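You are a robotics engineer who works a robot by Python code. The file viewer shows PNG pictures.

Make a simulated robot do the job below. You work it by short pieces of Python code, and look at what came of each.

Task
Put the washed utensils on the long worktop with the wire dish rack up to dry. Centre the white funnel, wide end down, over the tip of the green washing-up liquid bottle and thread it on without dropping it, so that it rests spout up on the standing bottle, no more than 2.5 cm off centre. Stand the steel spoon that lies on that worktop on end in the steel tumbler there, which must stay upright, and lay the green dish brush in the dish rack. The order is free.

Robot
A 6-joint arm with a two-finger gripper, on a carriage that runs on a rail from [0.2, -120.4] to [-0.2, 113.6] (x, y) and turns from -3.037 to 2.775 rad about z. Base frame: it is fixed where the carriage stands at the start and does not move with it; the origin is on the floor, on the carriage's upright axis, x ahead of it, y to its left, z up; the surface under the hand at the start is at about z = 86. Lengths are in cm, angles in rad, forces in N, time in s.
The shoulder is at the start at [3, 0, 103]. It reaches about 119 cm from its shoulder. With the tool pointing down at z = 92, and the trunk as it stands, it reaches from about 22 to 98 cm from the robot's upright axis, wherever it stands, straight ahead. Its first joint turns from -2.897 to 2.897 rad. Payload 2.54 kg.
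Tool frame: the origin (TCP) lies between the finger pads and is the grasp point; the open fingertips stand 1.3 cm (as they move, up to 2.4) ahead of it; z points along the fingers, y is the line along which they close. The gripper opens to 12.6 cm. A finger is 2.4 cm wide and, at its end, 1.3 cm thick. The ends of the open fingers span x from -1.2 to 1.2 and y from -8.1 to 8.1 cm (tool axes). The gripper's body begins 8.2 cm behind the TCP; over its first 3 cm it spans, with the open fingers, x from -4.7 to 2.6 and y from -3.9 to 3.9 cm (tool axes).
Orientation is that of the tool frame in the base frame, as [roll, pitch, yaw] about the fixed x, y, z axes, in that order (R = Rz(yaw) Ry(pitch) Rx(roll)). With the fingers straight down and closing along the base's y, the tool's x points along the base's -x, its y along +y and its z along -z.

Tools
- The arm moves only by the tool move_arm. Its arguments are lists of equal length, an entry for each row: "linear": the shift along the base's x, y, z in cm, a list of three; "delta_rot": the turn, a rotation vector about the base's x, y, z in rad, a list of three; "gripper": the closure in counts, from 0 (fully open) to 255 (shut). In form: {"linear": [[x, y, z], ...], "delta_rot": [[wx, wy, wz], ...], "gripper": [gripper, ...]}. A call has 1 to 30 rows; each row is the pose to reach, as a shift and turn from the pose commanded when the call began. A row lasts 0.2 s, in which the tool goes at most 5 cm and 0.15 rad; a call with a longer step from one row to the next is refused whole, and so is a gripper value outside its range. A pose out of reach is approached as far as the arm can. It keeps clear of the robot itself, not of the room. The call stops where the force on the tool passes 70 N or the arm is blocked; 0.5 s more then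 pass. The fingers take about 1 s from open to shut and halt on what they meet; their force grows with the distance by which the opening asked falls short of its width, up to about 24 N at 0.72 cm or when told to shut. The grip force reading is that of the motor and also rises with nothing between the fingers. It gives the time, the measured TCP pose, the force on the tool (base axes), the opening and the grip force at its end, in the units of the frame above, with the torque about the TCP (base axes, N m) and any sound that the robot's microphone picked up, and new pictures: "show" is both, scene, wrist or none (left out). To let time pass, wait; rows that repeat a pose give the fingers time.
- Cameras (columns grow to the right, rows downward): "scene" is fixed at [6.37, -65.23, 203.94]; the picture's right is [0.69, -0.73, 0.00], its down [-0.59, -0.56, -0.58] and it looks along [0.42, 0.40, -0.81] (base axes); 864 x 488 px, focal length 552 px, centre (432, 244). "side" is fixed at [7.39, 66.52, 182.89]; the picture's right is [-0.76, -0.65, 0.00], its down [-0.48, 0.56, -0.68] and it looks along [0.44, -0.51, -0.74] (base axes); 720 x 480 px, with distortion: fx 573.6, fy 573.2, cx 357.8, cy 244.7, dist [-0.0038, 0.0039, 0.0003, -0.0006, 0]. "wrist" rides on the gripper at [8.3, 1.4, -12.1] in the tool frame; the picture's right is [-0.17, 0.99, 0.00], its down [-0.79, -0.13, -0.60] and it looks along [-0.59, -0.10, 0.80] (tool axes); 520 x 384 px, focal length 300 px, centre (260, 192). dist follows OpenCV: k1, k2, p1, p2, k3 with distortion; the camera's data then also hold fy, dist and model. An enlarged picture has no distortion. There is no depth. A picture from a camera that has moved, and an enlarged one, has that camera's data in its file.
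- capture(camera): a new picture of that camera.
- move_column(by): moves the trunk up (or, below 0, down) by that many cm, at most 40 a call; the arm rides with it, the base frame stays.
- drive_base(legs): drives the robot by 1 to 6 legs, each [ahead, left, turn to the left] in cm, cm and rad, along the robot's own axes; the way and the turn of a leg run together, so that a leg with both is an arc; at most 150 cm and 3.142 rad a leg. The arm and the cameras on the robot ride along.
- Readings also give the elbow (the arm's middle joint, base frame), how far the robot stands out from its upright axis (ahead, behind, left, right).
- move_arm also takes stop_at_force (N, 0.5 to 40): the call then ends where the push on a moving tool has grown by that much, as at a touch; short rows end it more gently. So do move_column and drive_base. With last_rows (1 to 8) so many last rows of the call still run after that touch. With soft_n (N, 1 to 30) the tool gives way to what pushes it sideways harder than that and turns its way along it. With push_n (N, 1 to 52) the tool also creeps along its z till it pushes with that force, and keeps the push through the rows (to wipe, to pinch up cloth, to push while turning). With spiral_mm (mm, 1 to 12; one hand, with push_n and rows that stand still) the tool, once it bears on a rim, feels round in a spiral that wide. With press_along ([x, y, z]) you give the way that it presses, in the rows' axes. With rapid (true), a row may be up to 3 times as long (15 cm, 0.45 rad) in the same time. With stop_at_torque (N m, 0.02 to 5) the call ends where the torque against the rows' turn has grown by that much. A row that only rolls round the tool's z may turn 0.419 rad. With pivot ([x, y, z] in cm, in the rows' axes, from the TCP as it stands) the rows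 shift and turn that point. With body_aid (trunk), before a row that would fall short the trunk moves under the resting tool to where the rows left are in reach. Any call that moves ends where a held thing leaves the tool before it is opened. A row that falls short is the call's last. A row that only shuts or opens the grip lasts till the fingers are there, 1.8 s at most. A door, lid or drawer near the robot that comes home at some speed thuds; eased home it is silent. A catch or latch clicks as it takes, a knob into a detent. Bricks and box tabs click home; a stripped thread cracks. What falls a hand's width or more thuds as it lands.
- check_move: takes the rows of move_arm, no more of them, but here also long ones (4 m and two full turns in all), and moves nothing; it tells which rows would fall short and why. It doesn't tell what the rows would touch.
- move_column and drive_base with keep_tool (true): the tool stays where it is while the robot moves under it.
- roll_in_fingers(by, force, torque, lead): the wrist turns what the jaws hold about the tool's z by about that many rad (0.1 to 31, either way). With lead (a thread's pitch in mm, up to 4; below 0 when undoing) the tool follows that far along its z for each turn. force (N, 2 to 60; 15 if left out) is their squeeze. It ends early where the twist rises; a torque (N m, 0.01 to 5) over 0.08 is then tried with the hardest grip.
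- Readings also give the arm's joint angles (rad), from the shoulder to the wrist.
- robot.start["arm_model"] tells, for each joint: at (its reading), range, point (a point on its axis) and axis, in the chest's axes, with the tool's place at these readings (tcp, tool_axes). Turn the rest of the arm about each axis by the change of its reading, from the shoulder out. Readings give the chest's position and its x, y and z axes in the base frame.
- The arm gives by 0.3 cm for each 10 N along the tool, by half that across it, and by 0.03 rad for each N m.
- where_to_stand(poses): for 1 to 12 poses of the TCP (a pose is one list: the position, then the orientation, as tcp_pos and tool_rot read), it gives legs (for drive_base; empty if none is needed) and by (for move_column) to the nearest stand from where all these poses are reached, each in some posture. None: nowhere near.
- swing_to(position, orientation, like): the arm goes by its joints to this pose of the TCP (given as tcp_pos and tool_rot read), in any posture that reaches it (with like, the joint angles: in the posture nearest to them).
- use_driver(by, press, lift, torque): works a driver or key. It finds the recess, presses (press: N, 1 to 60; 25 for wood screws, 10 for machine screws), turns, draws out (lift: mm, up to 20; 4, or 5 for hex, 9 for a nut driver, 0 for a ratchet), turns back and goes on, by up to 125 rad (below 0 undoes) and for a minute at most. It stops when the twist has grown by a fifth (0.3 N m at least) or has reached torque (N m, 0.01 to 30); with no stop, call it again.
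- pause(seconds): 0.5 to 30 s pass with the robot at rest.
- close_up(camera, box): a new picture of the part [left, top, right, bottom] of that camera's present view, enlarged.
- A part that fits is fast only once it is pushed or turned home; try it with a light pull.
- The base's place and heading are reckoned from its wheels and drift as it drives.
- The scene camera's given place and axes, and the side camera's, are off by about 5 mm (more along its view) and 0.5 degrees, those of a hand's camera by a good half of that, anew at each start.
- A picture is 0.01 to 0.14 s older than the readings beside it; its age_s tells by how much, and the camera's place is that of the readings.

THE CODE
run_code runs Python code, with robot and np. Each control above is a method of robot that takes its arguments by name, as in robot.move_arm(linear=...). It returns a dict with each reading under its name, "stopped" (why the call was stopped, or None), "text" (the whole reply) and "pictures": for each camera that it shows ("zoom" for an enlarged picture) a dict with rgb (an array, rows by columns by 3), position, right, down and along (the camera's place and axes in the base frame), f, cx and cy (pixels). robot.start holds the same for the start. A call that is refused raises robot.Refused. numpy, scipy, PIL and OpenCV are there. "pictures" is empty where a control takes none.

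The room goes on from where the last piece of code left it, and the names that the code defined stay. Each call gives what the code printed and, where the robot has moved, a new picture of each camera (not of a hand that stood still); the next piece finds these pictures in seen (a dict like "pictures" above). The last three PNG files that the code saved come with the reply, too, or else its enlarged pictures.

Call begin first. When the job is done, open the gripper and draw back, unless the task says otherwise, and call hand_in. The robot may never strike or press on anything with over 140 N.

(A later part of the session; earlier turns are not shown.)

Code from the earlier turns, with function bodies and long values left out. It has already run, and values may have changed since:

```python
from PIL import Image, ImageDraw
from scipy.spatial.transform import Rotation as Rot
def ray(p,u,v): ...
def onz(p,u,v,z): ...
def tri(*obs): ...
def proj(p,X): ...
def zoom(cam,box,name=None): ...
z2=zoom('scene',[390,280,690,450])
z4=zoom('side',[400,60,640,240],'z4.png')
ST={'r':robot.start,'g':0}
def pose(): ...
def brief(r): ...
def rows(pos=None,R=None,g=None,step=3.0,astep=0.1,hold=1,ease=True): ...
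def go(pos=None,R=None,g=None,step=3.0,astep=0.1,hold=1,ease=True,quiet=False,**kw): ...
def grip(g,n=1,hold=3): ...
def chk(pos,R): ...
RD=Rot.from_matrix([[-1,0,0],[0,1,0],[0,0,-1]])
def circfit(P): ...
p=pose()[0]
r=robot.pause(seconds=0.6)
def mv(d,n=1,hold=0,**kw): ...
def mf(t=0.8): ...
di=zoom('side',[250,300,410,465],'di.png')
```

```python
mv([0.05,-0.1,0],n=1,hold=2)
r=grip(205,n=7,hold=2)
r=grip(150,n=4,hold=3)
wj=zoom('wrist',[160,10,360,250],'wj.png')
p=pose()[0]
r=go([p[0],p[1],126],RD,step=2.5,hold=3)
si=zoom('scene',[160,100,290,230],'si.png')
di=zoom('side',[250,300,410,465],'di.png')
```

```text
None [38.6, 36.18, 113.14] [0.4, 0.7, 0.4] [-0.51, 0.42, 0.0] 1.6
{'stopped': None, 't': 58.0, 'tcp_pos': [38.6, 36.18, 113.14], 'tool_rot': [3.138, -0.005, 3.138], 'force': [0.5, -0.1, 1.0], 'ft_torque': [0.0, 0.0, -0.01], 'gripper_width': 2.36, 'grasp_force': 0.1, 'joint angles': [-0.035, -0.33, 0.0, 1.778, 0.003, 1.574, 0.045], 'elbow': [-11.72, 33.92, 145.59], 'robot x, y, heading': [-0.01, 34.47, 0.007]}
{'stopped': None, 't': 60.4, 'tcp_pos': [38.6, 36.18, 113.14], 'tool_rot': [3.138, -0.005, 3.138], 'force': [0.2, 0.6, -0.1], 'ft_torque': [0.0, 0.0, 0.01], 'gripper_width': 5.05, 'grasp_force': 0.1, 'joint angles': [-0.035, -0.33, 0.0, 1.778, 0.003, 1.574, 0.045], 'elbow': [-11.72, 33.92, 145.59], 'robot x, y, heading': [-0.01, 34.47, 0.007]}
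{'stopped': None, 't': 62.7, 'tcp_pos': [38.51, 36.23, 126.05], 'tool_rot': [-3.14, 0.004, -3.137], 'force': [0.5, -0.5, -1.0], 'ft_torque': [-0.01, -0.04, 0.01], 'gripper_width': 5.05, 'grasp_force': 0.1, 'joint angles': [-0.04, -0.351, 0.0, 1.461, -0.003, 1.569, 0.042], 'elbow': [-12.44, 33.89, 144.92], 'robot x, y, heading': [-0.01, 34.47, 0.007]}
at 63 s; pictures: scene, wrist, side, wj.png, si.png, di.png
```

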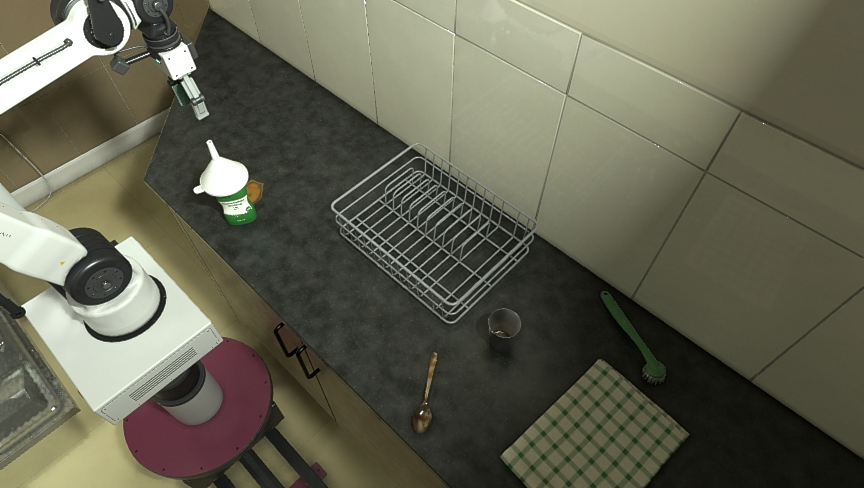

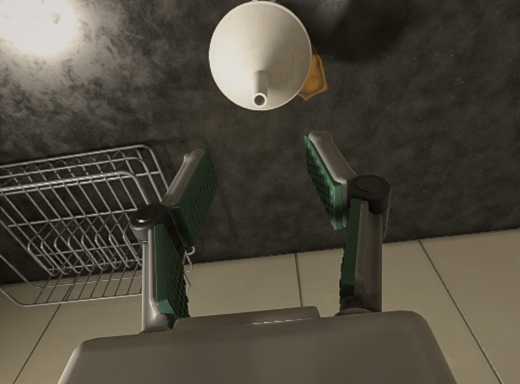

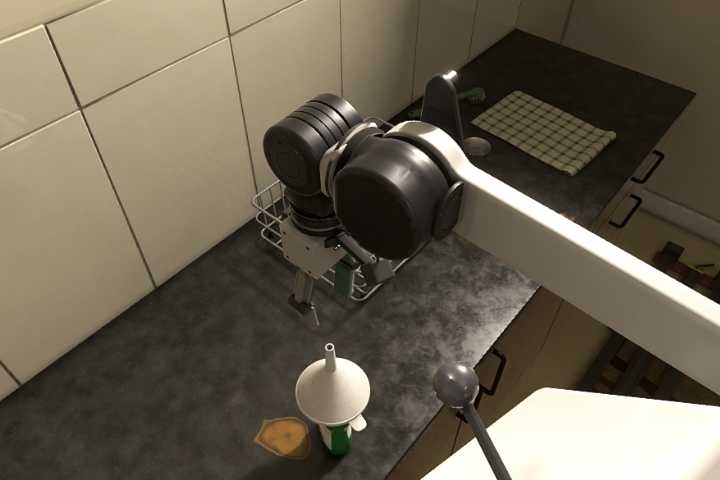

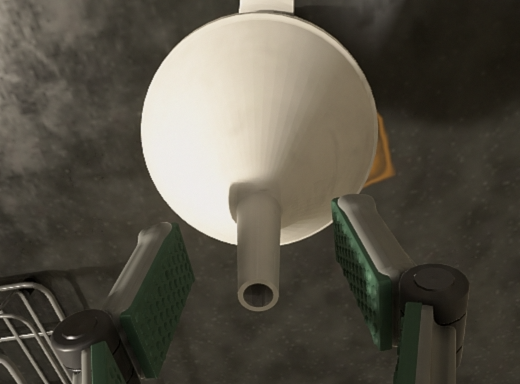

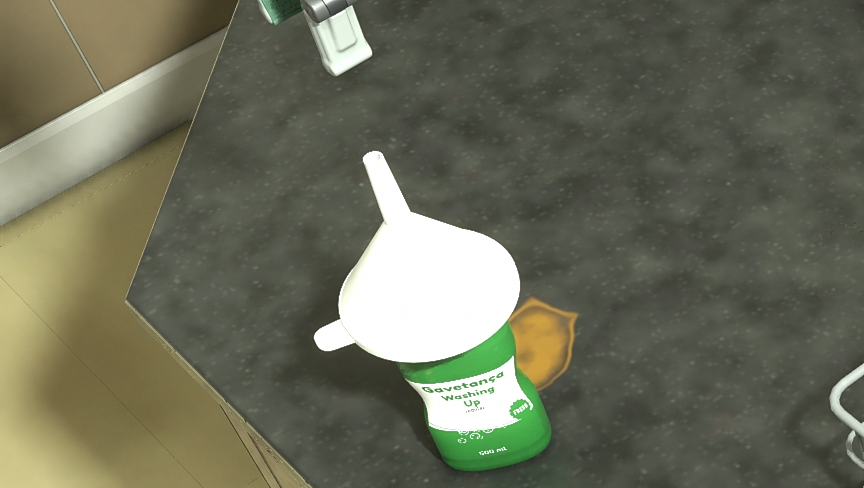

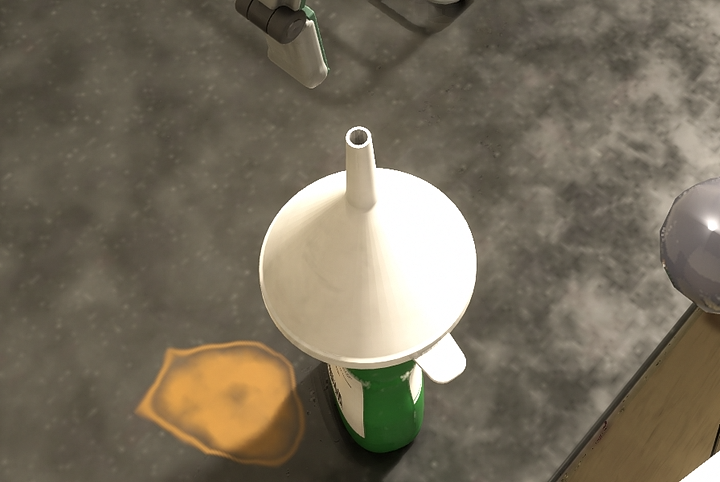

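```python
print('spout tip',tri((si,373,157),(di,358.5,137)),'bottle tip was 38.82 36.01')
r=go([45,34,130],RD,step=3,hold=1)
r=robot.drive_base(legs=[[0,-61,0]]);ST['r']=r;brief(r)
r=mf(1.0);brief(r)
```

```text
spout tip (array([ 38.89,  36.01, 114.19]), [0.01, 0.01]) bottle tip was 38.82 36.01
{'stopped': None, 't': 64.0, 'tcp_pos': [45.3, 33.92, 129.95], 'tool_rot': [3.141, -0.003, 3.139], 'force': [-0.3, -0.1, 0.6], 'ft_torque': [0.03, 0.02, -0.03], 'gripper_width': 5.05, 'grasp_force': 0.0, 'joint angles': [0.023, -0.187, 0.0, 1.412, 0.0, 1.574, -0.012], 'elbow': [-5.37, 34.87, 146.74], 'robot x, y, heading': [-0.01, 34.47, 0.007]}
{'stopped': None, 't': 67.7, 'tcp_pos': [45.5, -25.37, 129.88], 'tool_rot': [3.141, -0.002, -3.132], 'force': [-0.3, -0.7, 1.3], 'ft_torque': [0.02, 0.02, 0.0], 'gripper_width': 5.05, 'grasp_force': 0.0, 'joint angles': [0.023, -0.188, 0.0, 1.412, 0.0, 1.573, -0.012], 'elbow': [-5.38, -25.02, 146.71], 'robot x, y, heading': [0.04, -25.44, 0.018]}
mean [0.02, 0.26, -0.32] [-0.02, 0.01, 0.01] [45.48, -25.42, 129.88]
{'stopped': None, 't': 68.7, 'tcp_pos': [45.48, -25.42, 129.88], 'tool_rot': [3.141, -0.002, -3.132], 'force': [0.2, 0.2, 0.0], 'ft_torque': [-0.02, 0.01, 0.01], 'gripper_width': 5.05, 'grasp_force': 0.2, 'joint angles': [0.021, -0.188, 0.0, 1.412, 0.0, 1.573, -0.012], 'elbow': [-5.49, -25.01, 146.9], 'robot x, y, heading': [0.04, -25.48, 0.018]}
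at 69 s; pictures: scene, wrist, side
```

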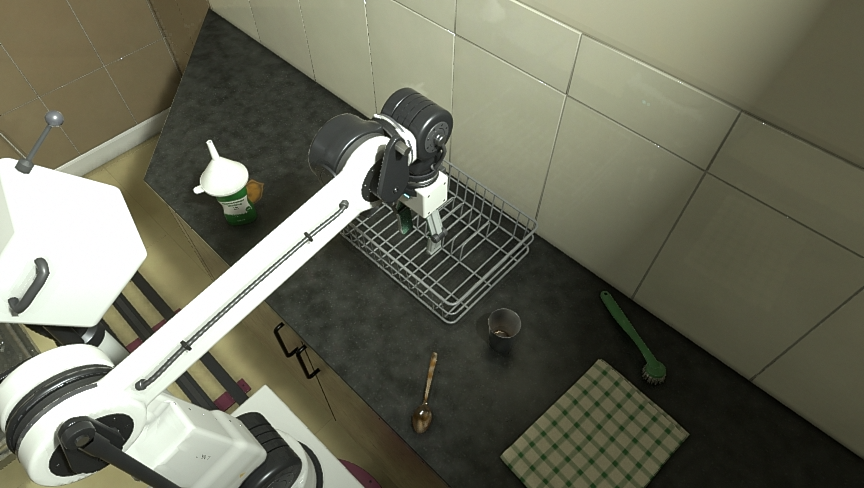

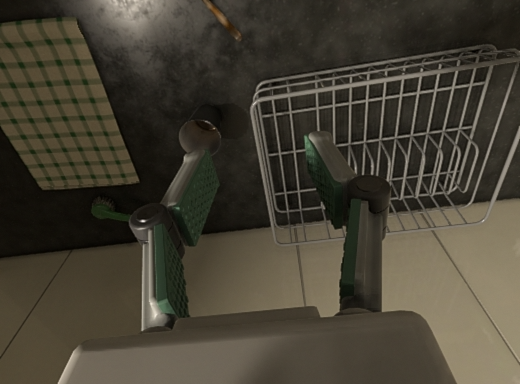

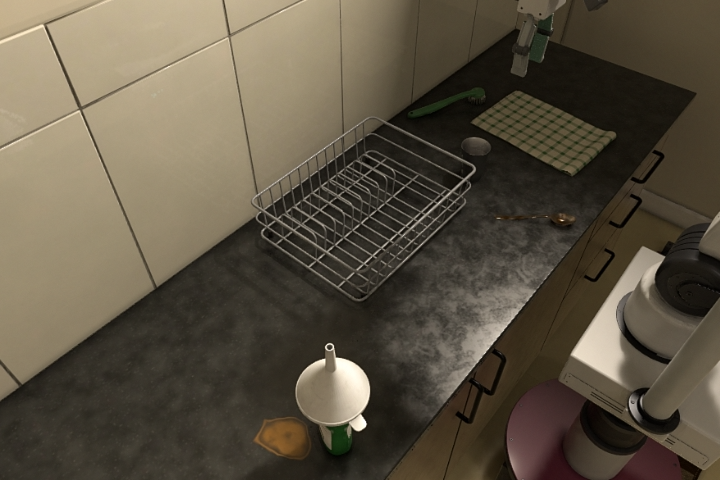

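```python
def Rdown(xdir):
    x=np.array([xdir[0],xdir[1],0.0]);x/=np.linalg.norm(x);z=np.array([0,0,-1.0]);y=np.cross(z,x)
    return Rot.from_matrix(np.c_[x,y,z])
RB=Rdown([-0.47,-0.883])
chk([80,-60.5,89],RB)
r=go([70,-55,118],RB,step=3.5,hold=0,g=120)
r=go([78,-59,106],RB,step=3,hold=3)
wk=robot.capture(camera='wrist')['pictures']['wrist']
print(proj(wk,[86.16,-49.1,86.78]),proj(wk,[76.17,-67.89,89.2]))
```

```text
every row is in reach
{'stopped': None, 't': 72.6, 'tcp_pos': [69.89, -54.85, 118.19], 'tool_rot': [-3.139, 0.001, -2.061], 'force': [-0.9, -0.8, -0.2], 'ft_torque': [0.0, 0.02, 0.0], 'gripper_width': 6.55, 'grasp_force': 0.0, 'joint angles': [0.438, 0.508, 0.0, 1.578, 0.0, 1.567, -1.499], 'elbow': [23.03, -34.11, 142.16], 'robot x, y, heading': [0.05, -25.48, 0.018]}
{'stopped': None, 't': 74.9, 'tcp_pos': [77.9, -59.3, 105.75], 'tool_rot': [-3.142, 0.0, -2.061], 'force': [-1.1, -0.2, -0.6], 'ft_torque': [-0.02, -0.01, 0.01], 'gripper_width': 6.55, 'grasp_force': 0.1, 'joint angles': [0.447, 0.773, 0.0, 1.707, 0.0, 1.571, -1.506], 'elbow': [31.39, -38.16, 135.02], 'robot x, y, heading': [0.05, -25.48, 0.018]}
[256.96202957 181.13909157] [209.44679907 -23.15526302]
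at 75 s; pictures: scene, wrist, side
```

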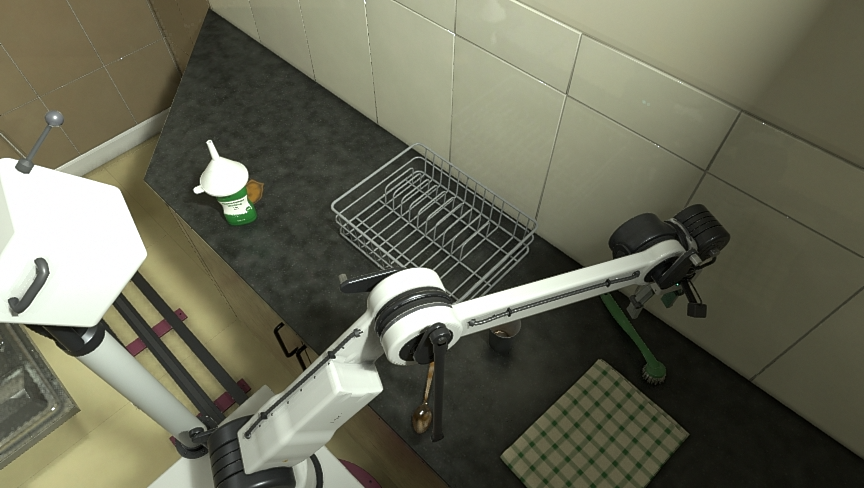

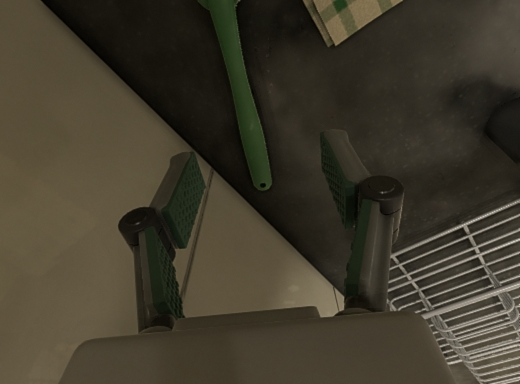

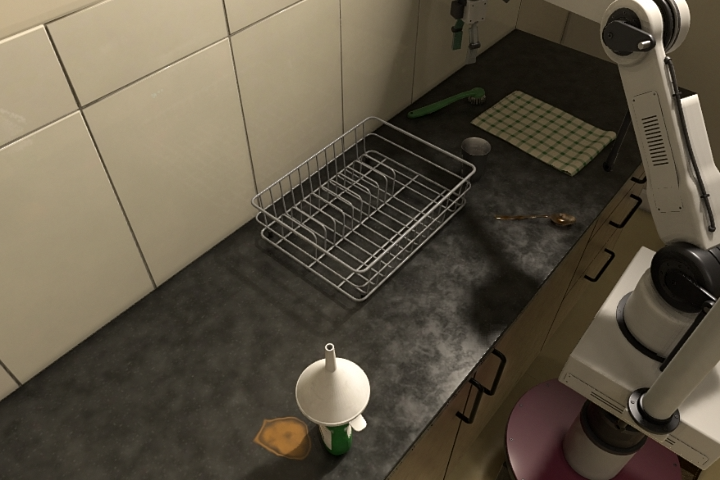

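```python
def enh(p,name,gain=2.0):
    Image.fromarray(np.clip((p['rgb']/255.0)**0.7*255*gain/1.4,0,255).astype(np.uint8)).save(name)
wk=zoom('wrist',[110,0,380,200]);enh(wk,'wk.png')
RB2=Rdown([-0.95,-0.3])
r=go([73,-62,101],RB2,step=3,hold=3)
wl=robot.capture(camera='wrist')['pictures']['wrist'];enh(wl,'wl.png')
sl=zoom('scene',[570,270,710,400]);enh(sl,'sl.png')
```

```text
{'stopped': None, 't': 78.0, 'tcp_pos': [73.22, -61.83, 101.2], 'tool_rot': [3.141, 0.004, -2.832], 'force': [-1.0, 0.3, 0.3], 'ft_torque': [-0.01, 0.01, -0.03], 'gripper_width': 6.55, 'grasp_force': 0.1, 'joint angles': [0.501, 0.719, 0.0, 1.862, 0.003, 1.567, -0.791], 'elbow': [29.08, -38.88, 136.71], 'robot x, y, heading': [0.04, -25.48, 0.018]}
at 78 s; pictures: scene, wrist, side, wk.png, wl.png, sl.png
```

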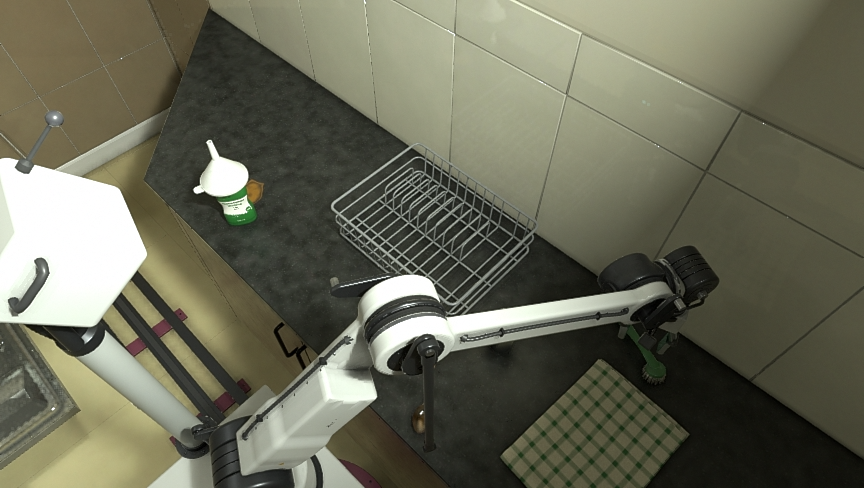

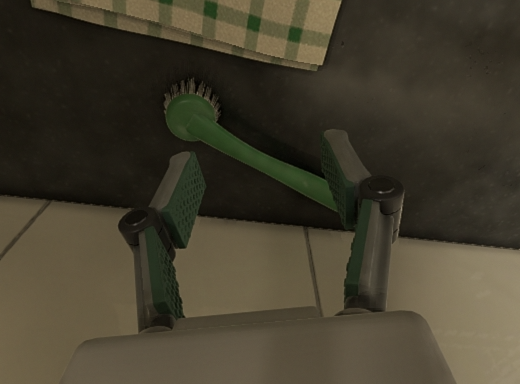

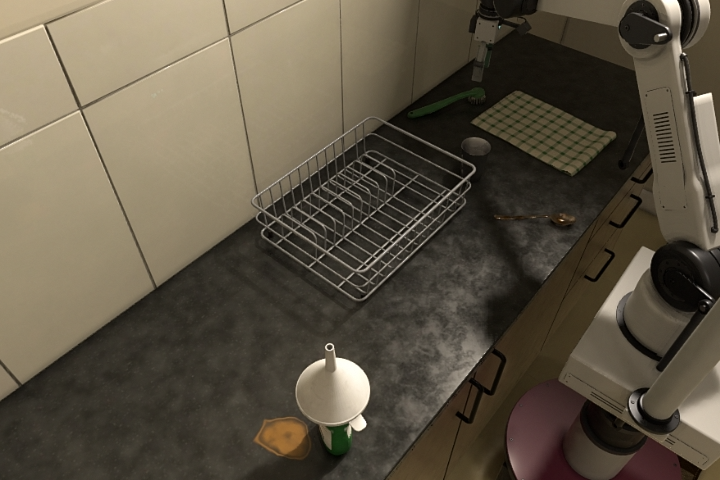

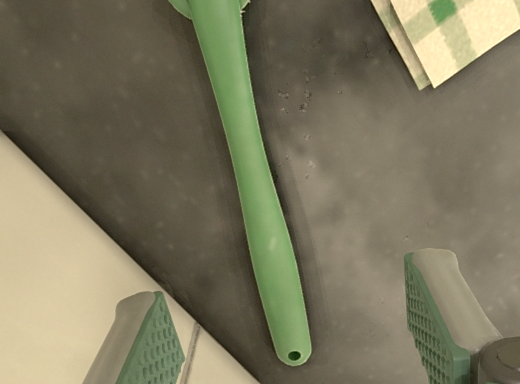

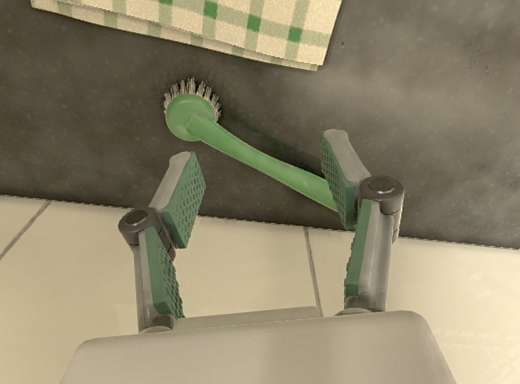

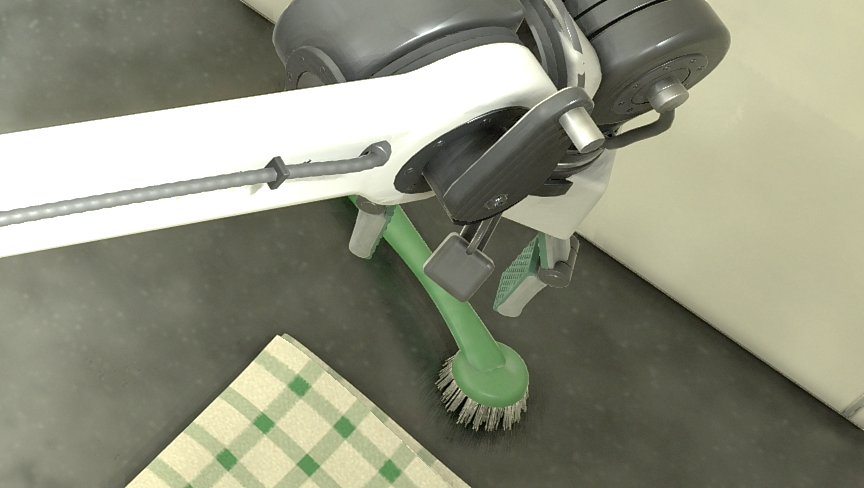

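```python
def curve_tri(pa,pts_a,pb,pts_b):
    pts_a=np.array(pts_a,float);t=np.linspace(0,len(pts_a)-1,400)
    A=np.c_[np.interp(t,np.arange(len(pts_a)),pts_a[:,0]),np.interp(t,np.arange(len(pts_a)),pts_a[:,1])]
    out=[]
    for u,v in pts_b:
        best=min((tri((pa,a[0],a[1]),(pb,u,v)) for a in A),key=lambda x:x[1][0]);out.append(best[0]);print(best)
    return np.array(out)
C=curve_tri(wk,[(212,0),(228,70),(243,140),(260,200),(273,245),(283,295),(294,355)],wl,[(205,130),(230,145),(262,163),(295,178),(322,190)])
print('towel corner',tri((wk,420,90),(wl,318,71)), tri((z2,603,227),(z4,229,167)))
print('hole',onz(wk,294,355,87.0),'head',onz(wl,190,115,89.6))
print('wall',onz(wl,0,197,86),onz(wl,519,248,86))
print('widths',np.linalg.norm(onz(wk,227,140,88.7)-onz(wk,261,134,88.7)),np.linalg.norm(onz(wk,243,205,88.3)-onz(wk,277,198,88.3)),np.linalg.norm(onz(wk,255,275,87.8)-onz(wk,297,265,87.8)))
```

```text
(array([ 76.64, -66.04,  89.32]), [0.01, 0.01])
(array([ 77.77, -63.78,  89.32]), [0.01, 0.01])
(array([ 79.43, -60.64,  88.97]), [0.01, 0.01])
(array([ 81.13, -57.02,  88.27]), [0.0, 0.0])
(array([ 82.99, -53.53,  87.14]), [0.01, 0.01])
towel corner (array([ 71.21, -56.99,  86.23]), [0.04, 0.04]) (array([ 71.05, -57.43,  86.18]), [0.61, 0.61])
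hole [ 85.84349789 -48.32150251  87.        ] head [ 75.33130969 -67.26238705  89.6       ]
wall [ 90.04049171 -89.45476148  86.        ] [ 89.36352079 -24.71465087  86.        ]
widths 1.6926594981352348 1.8445913630002861 2.521547424327345
at 78 s; pictures: none, as the robot has not moved
```

```python
RB=Rdown([-0.445,-0.895])
r=go([79.5,-60.5,97],RB,step=2.5,hold=2,g=160)
wm=zoom('wrist',[130,0,390,250]);enh(wm,'wm.png')
print([np.round(proj(wm,c)) for c in C])
r=go([79.5,-60.5,90.6],RB,step=1.0,hold=2,stop_at_force=4)
wn=zoom('wrist',[130,0,390,250]);enh(wn,'wn.png')
print([np.round(proj(wn,c)) for c in C])
dn=zoom('side',[400,50,500,130]);enh(dn,'dn.png')
```

```text
{'stopped': None, 't': 80.9, 'tcp_pos': [79.46, -60.41, 96.78], 'tool_rot': [3.139, -0.002, -2.037], 'force': [-0.1, -0.1, -0.4], 'ft_torque': [0.01, -0.03, 0.01], 'gripper_width': 4.54, 'grasp_force': 0.0, 'joint angles': [0.45, 0.88, 0.0, 1.843, -0.003, 1.576, -1.536], 'elbow': [34.35, -39.3, 131.54], 'robot x, y, heading': [0.04, -25.48, 0.018]}
[array([233.,  28.]), array([246.,  99.]), array([259., 179.]), array([274., 246.]), array([281., 294.])]
{'stopped': None, 't': 84.2, 'tcp_pos': [79.51, -60.6, 90.85], 'tool_rot': [3.139, -0.003, -2.027], 'force': [-0.1, -0.4, 0.5], 'ft_torque': [-0.01, -0.03, 0.04], 'gripper_width': 4.54, 'grasp_force': 0.1, 'joint angles': [0.452, 0.934, 0.0, 1.95, -0.003, 1.574, -1.546], 'elbow': [35.64, -40.15, 129.51], 'robot x, y, heading': [0.04, -25.48, 0.018]}
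[array([229.,  61.]), array([245., 153.]), array([261., 249.]), array([279., 322.]), array([287., 369.])]
at 84 s; pictures: scene, wrist, side, wm.png, wn.png, dn.png
```

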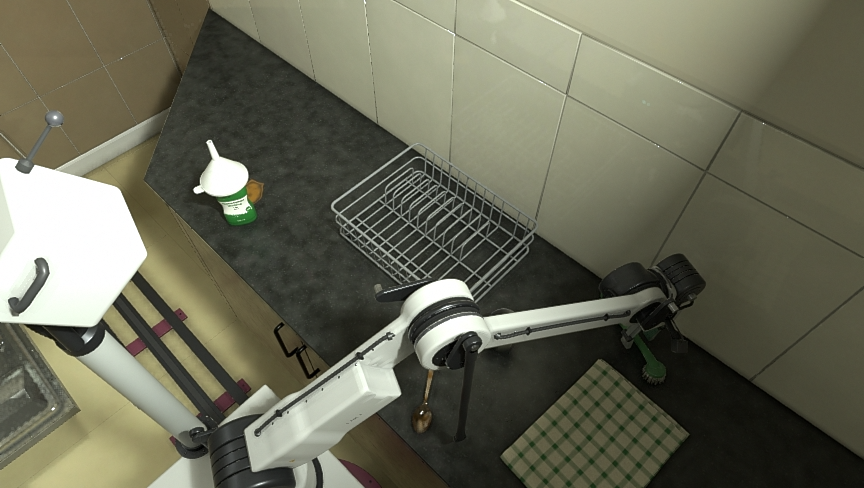

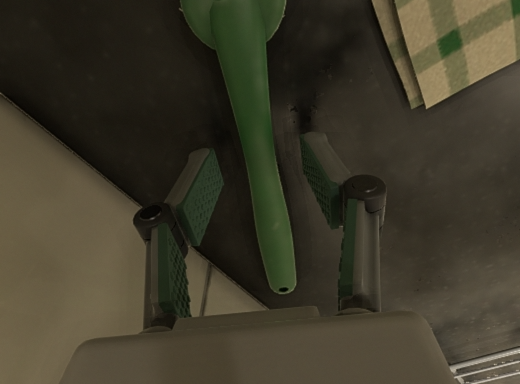

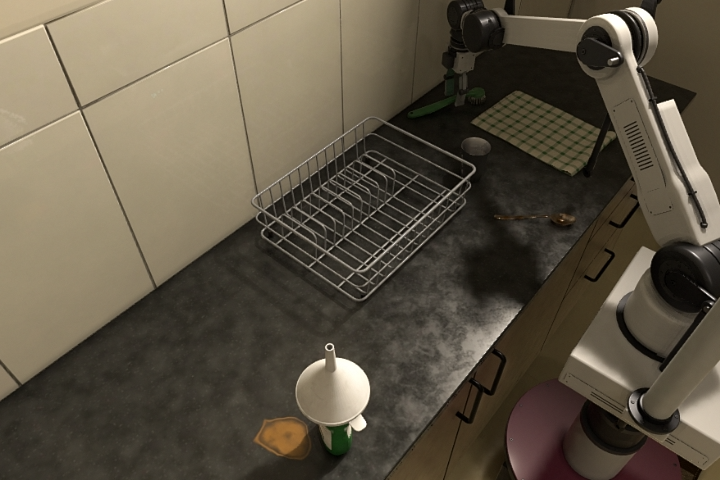

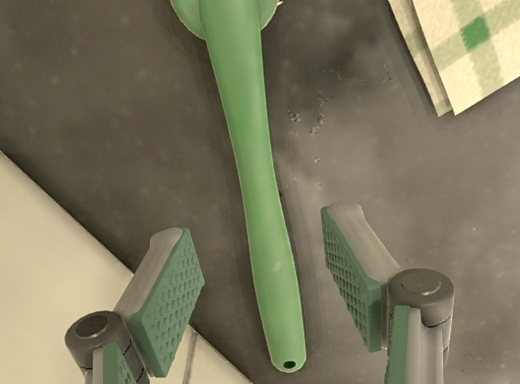

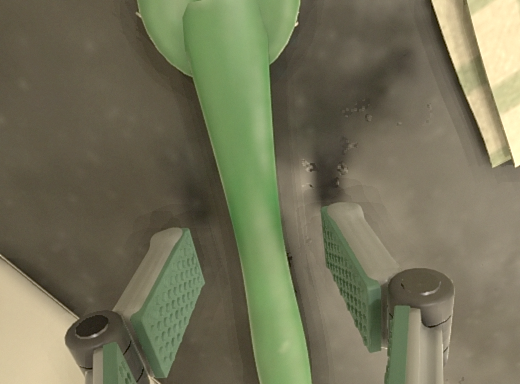

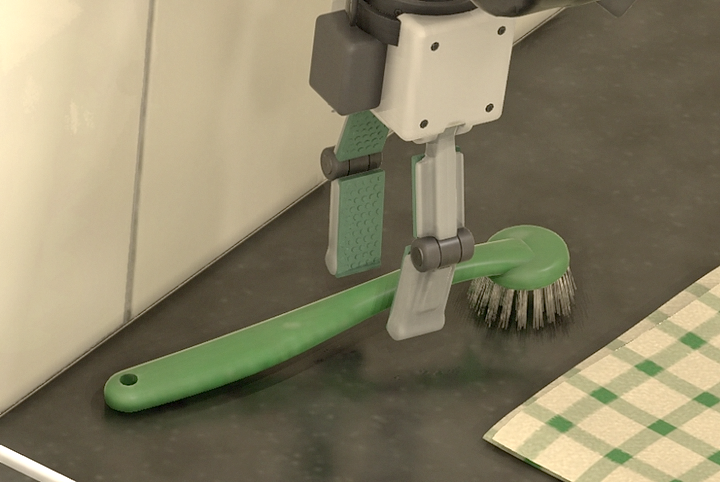

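```python
mv([0,0,-0.3],n=2,hold=2,stop_at_force=4)
r=grip(245,n=7,hold=4)
wn=zoom('wrist',[130,0,390,250]);enh(wn,'wn.png')
mv([-0.5,0,4],n=6,hold=3)
mf()
wo=zoom('wrist',[130,0,390,250]);enh(wo,'wo.png')
dn=zoom('side',[400,40,500,120]);enh(dn,'dn.png')
```

```text
None [79.61, -60.79, 90.21] [0.0, 0.2, -0.9] [0.3, 0.31, 0.18] 4.54
{'stopped': None, 't': 88.8, 'tcp_pos': [79.61, -60.79, 90.21], 'tool_rot': [3.139, -0.003, -2.027], 'force': [0.8, 0.0, 0.0], 'ft_torque': [0.0, 0.01, 0.03], 'gripper_width': 1.68, 'grasp_force': 21.0, 'joint angles': [0.452, 0.937, 0.0, 1.957, -0.003, 1.574, -1.546], 'elbow': [35.93, -40.31, 129.28], 'robot x, y, heading': [0.04, -25.48, 0.018]}
None [79.02, -60.54, 94.34] [0.4, -0.3, -0.4] [-0.08, 0.25, -0.54] 1.68
mean [0.13, -0.15, -0.72] [0.01, -0.02, -0.01] [79.02, -60.54, 94.34]
at 92 s; pictures: scene, wrist, side, wn.png, wo.png, dn.png
```

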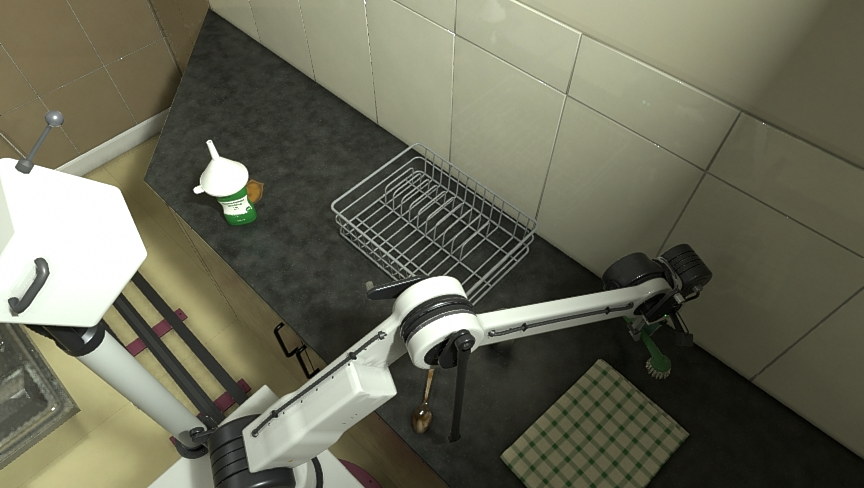

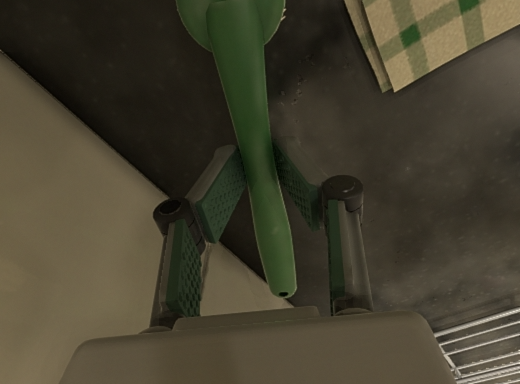

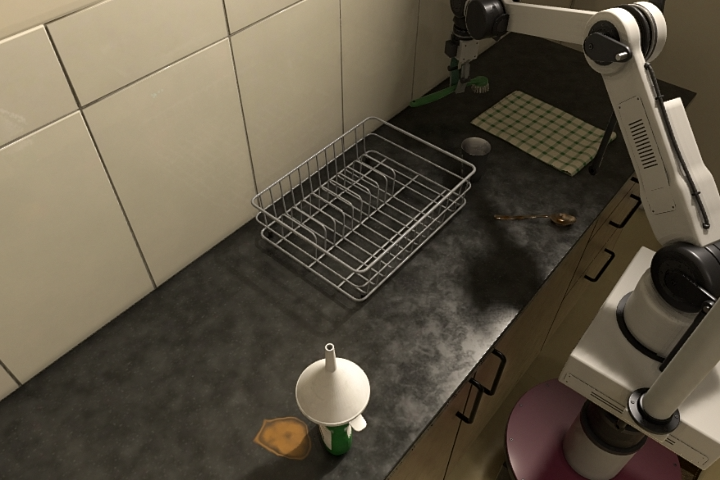

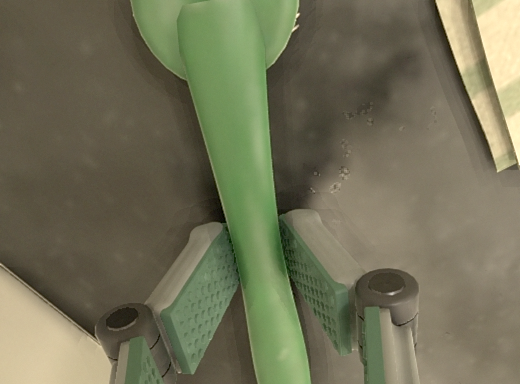

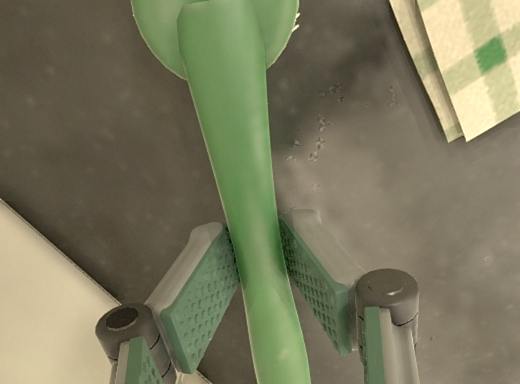

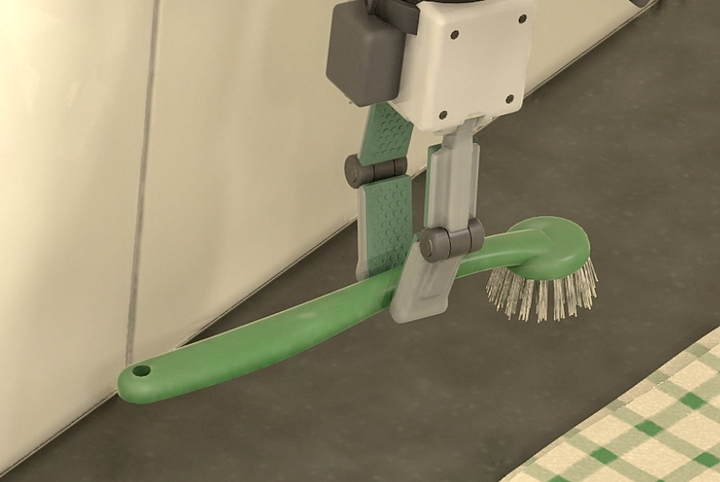

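```python
RR=Rdown([0,-1])
r=go([76,-59,109],RB,step=3,hold=0)
chk([60.8,-9.6,109],RR)
r=go([60.8,-9.6,109],RR,step=3.5,hold=3)
chk([60.8,-9.6,92],RR)
wp=robot.capture(camera='wrist')['pictures']['wrist']
im=Image.fromarray(wp['rgb']).resize((1040,768));d=ImageDraw.Draw(im)
for X in [[52.88,-27.55,98],[53.05,12.66,98],[53.52,-27.06,88],[53.36,11.83,87.8],[68.05,9.93,87.6],[68,-17.26,87.9],[60.8,-17.6,88],[60.8,5.1,88]]:
    u,v=proj(wp,X)*2;d.ellipse([u-4,v-4,u+4,v+4],outline='red')
im.save('wp.png')
```

```text
{'stopped': None, 't': 93.8, 'tcp_pos': [76.1, -58.77, 109.04], 'tool_rot': [-3.135, 0.002, -2.027], 'force': [0.2, 0.2, -0.6], 'ft_torque': [-0.01, 0.01, -0.02], 'gripper_width': 1.68, 'grasp_force': 19.9, 'joint angles': [0.452, 0.707, 0.0, 1.676, 0.0, 1.564, -1.545], 'elbow': [29.41, -37.35, 136.88], 'robot x, y, heading': [0.04, -25.48, 0.018]}
every row is in reach
{'stopped': None, 't': 99.0, 'tcp_pos': [60.59, -9.62, 109.03], 'tool_rot': [3.139, 0.002, -1.583], 'force': [0.1, -0.6, -0.7], 'ft_torque': [0.0, -0.02, -0.02], 'gripper_width': 1.68, 'grasp_force': 20.9, 'joint angles': [-0.244, 0.243, 0.0, 1.913, 0.003, 1.571, -1.295], 'elbow': [13.17, -22.48, 146.24], 'robot x, y, heading': [0.04, -25.48, 0.018]}
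every row is in reach
at 99 s; pictures: scene, wrist, side, wp.png
```

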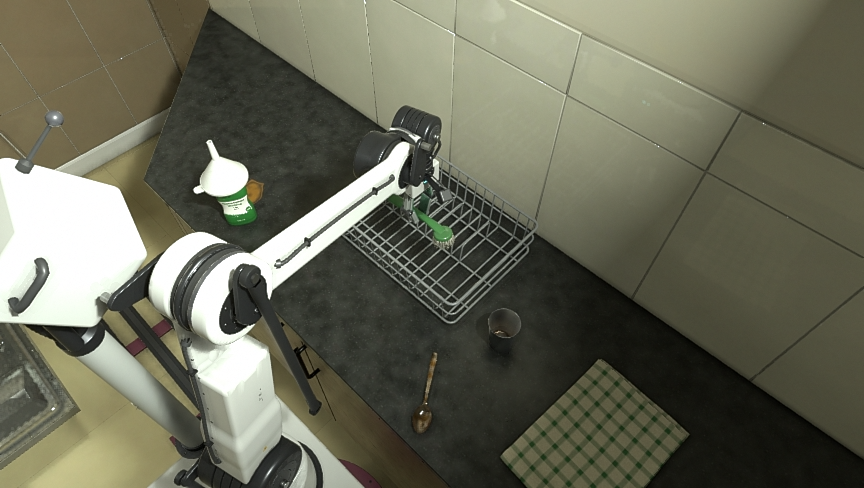

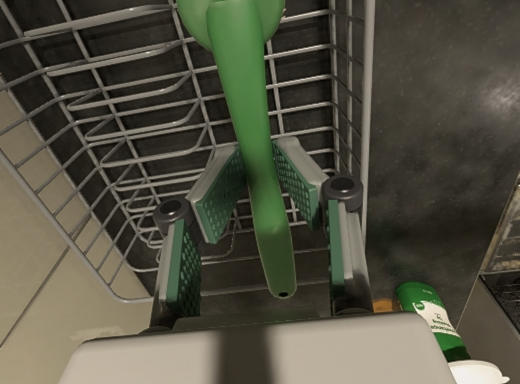

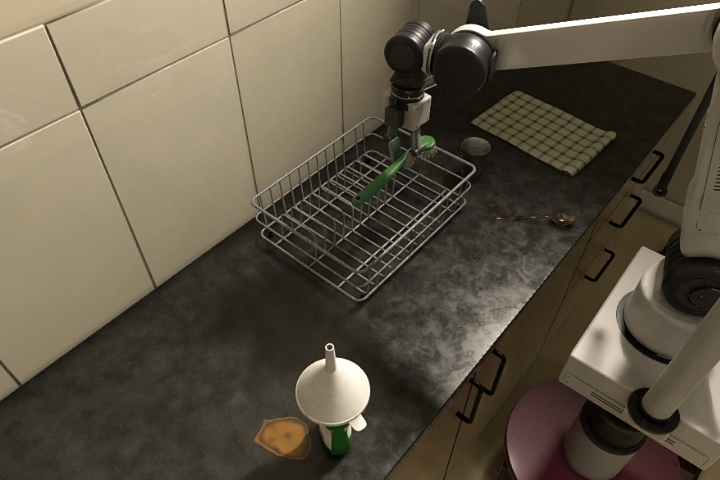

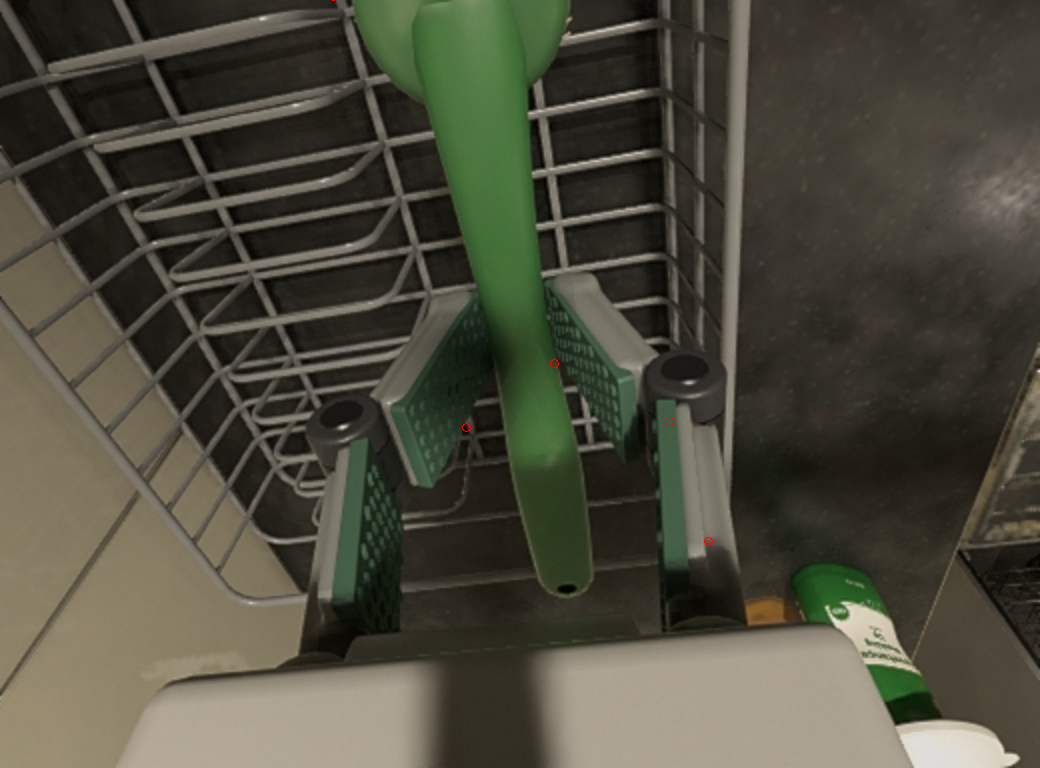

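```python
print('hoop feet',[np.round(onz(wp,u/2,v/2,88.0),1) for u,v in [(366,84),(383,143),(400,198),(414,248),(428,293)]])
print('long wire',[np.round(onz(wp,u/2,v/2,87.6),1) for u,v in [(543,113),(549,170),(556,224),(586,418)]])
print('front foot',[np.round(onz(wp,u/2,v/2,88),1) for u,v in [(663,93),(667,152),(670,207),(672,258)]])
print('front rim',[np.round(onz(wp,u/2,v/2,98),1) for u,v in [(740,10),(730,300)]])
r=go([61.2,-9.6,94.5],RR,step=2,hold=3,stop_at_force=3)
dq=zoom('side',[280,120,480,290],'dq.png')
sq=zoom('scene',[330,150,540,320],'sq.png')
```

```text
hoop feet [array([ 67.7, -13.5,  88. ]), array([ 67.7, -10.6,  88. ]), array([67.7, -7.6, 88. ]), array([67.8, -4.6, 88. ]), array([67.8, -1.5, 88. ])]
long wire [array([ 59.2, -10.5,  87.6]), array([59.3, -7.5, 87.6]), array([59.3, -4.4, 87.6]), array([59.3, 10.6, 87.6])]
front foot [array([ 53. , -10.4,  88. ]), array([52.9, -7.5, 88. ]), array([52.9, -4.4, 88. ]), array([52.8, -1.2, 88. ])]
front rim [array([ 52.3, -14.8,  98. ]), array([52.3, -3.9, 98. ])]
{'stopped': None, 't': 105.7, 'tcp_pos': [61.47, -9.76, 94.33], 'tool_rot': [-3.137, -0.003, -1.565], 'force': [0.1, -0.5, -1.6], 'ft_torque': [0.03, -0.01, 0.01], 'gripper_width': 1.68, 'grasp_force': 19.9, 'joint angles': [-0.241, 0.417, 0.0, 2.25, -0.005, 1.567, -1.316], 'elbow': [20.33, -20.42, 144.0], 'robot x, y, heading': [0.04, -25.48, 0.018]}
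at 106 s; pictures: scene, wrist, side, dq.png, sq.png
```

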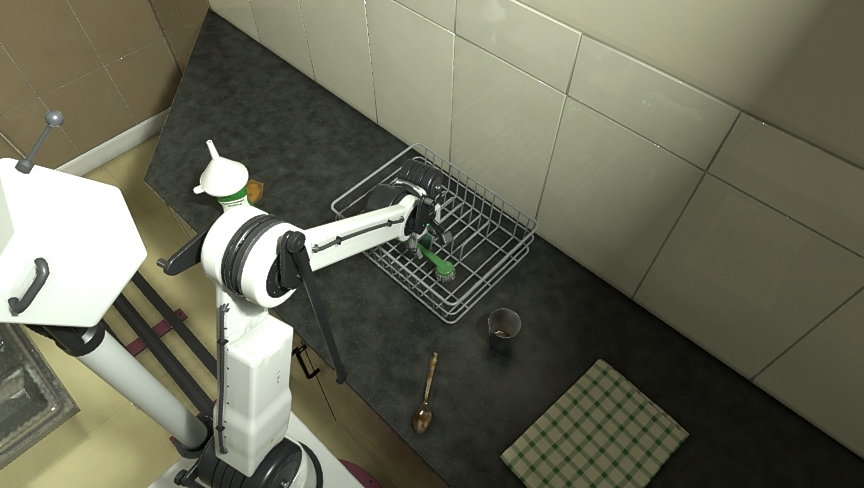

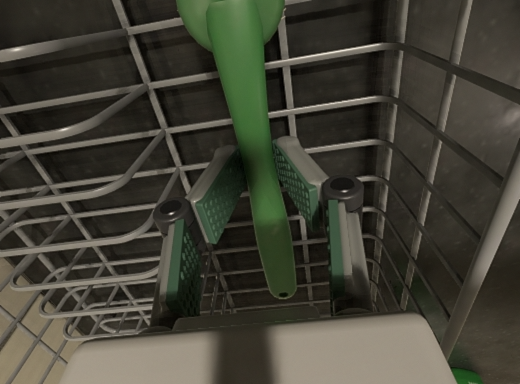

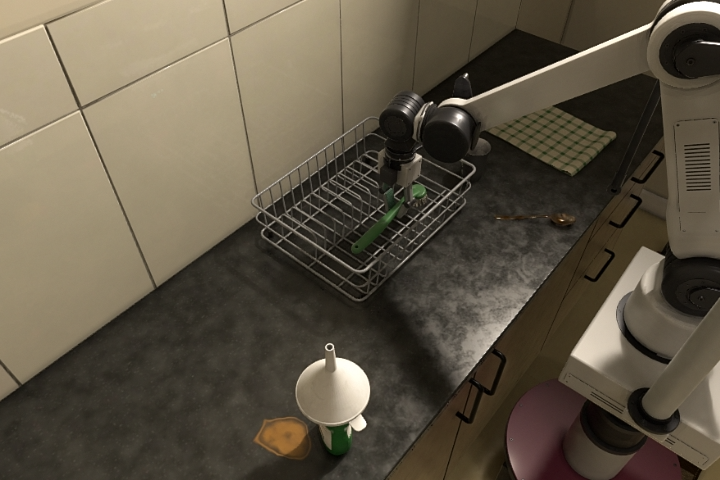

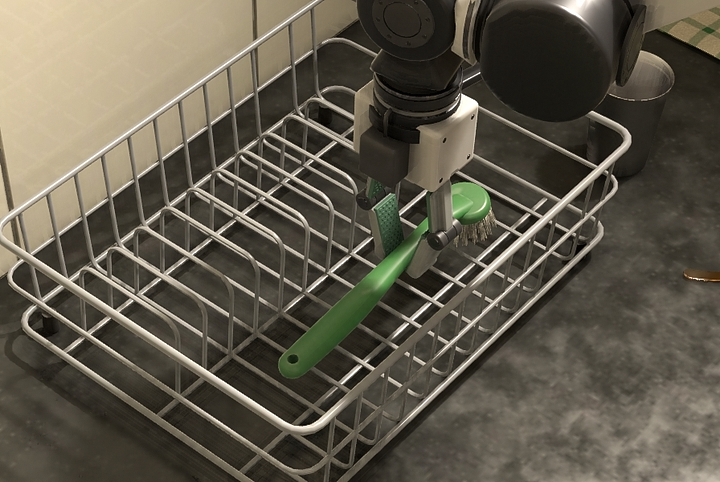

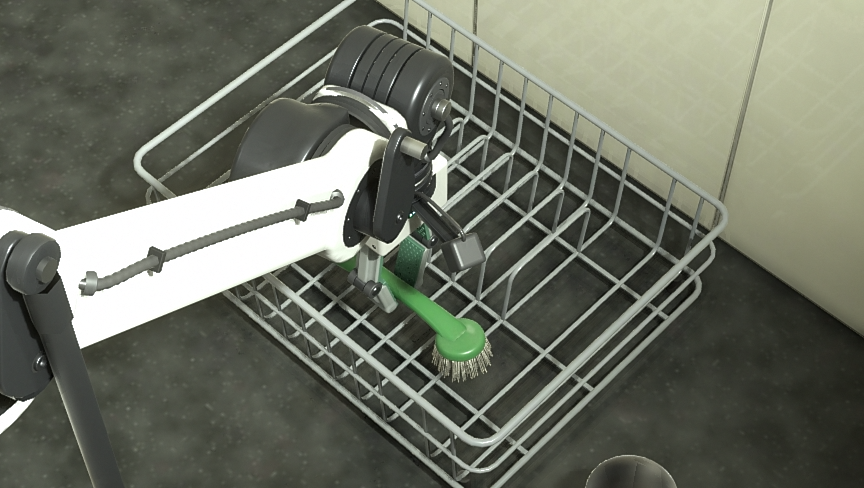

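```python
r=go([61.2,-6.6,94.3],RR,step=1.0,hold=2,stop_at_force=3)
mv([0,0,-3.0],n=20,stop_at_force=2.5);mf()
dq=zoom('side',[320,160,450,280],'dq.png')
sq=zoom('scene',[370,200,490,300],'sq.png')
```

```text
{'stopped': None, 't': 107.7, 'tcp_pos': [61.09, -6.71, 94.48], 'tool_rot': [3.141, 0.001, -1.572], 'force': [-0.1, 0.2, -1.1], 'ft_torque': [0.02, -0.01, 0.02], 'gripper_width': 1.68, 'grasp_force': 20.0, 'joint angles': [-0.29, 0.428, 0.0, 2.241, 0.002, 1.571, -1.258], 'elbow': [20.88, -19.43, 143.63], 'robot x, y, heading': [0.04, -25.48, 0.018]}
stopped in row 14: the force on the tool changed by as much as was asked; the commanded pose now lies on the row's line, as far along as the tool got [60.97, -6.65, 92.72] [0.3, -0.2, 1.0] None 1.68
mean [0.13, -0.07, 0.15] [-0.02, 0.02, -0.01] [60.98, -6.64, 92.72]
at 112 s; pictures: scene, wrist, side, dq.png, sq.png
```

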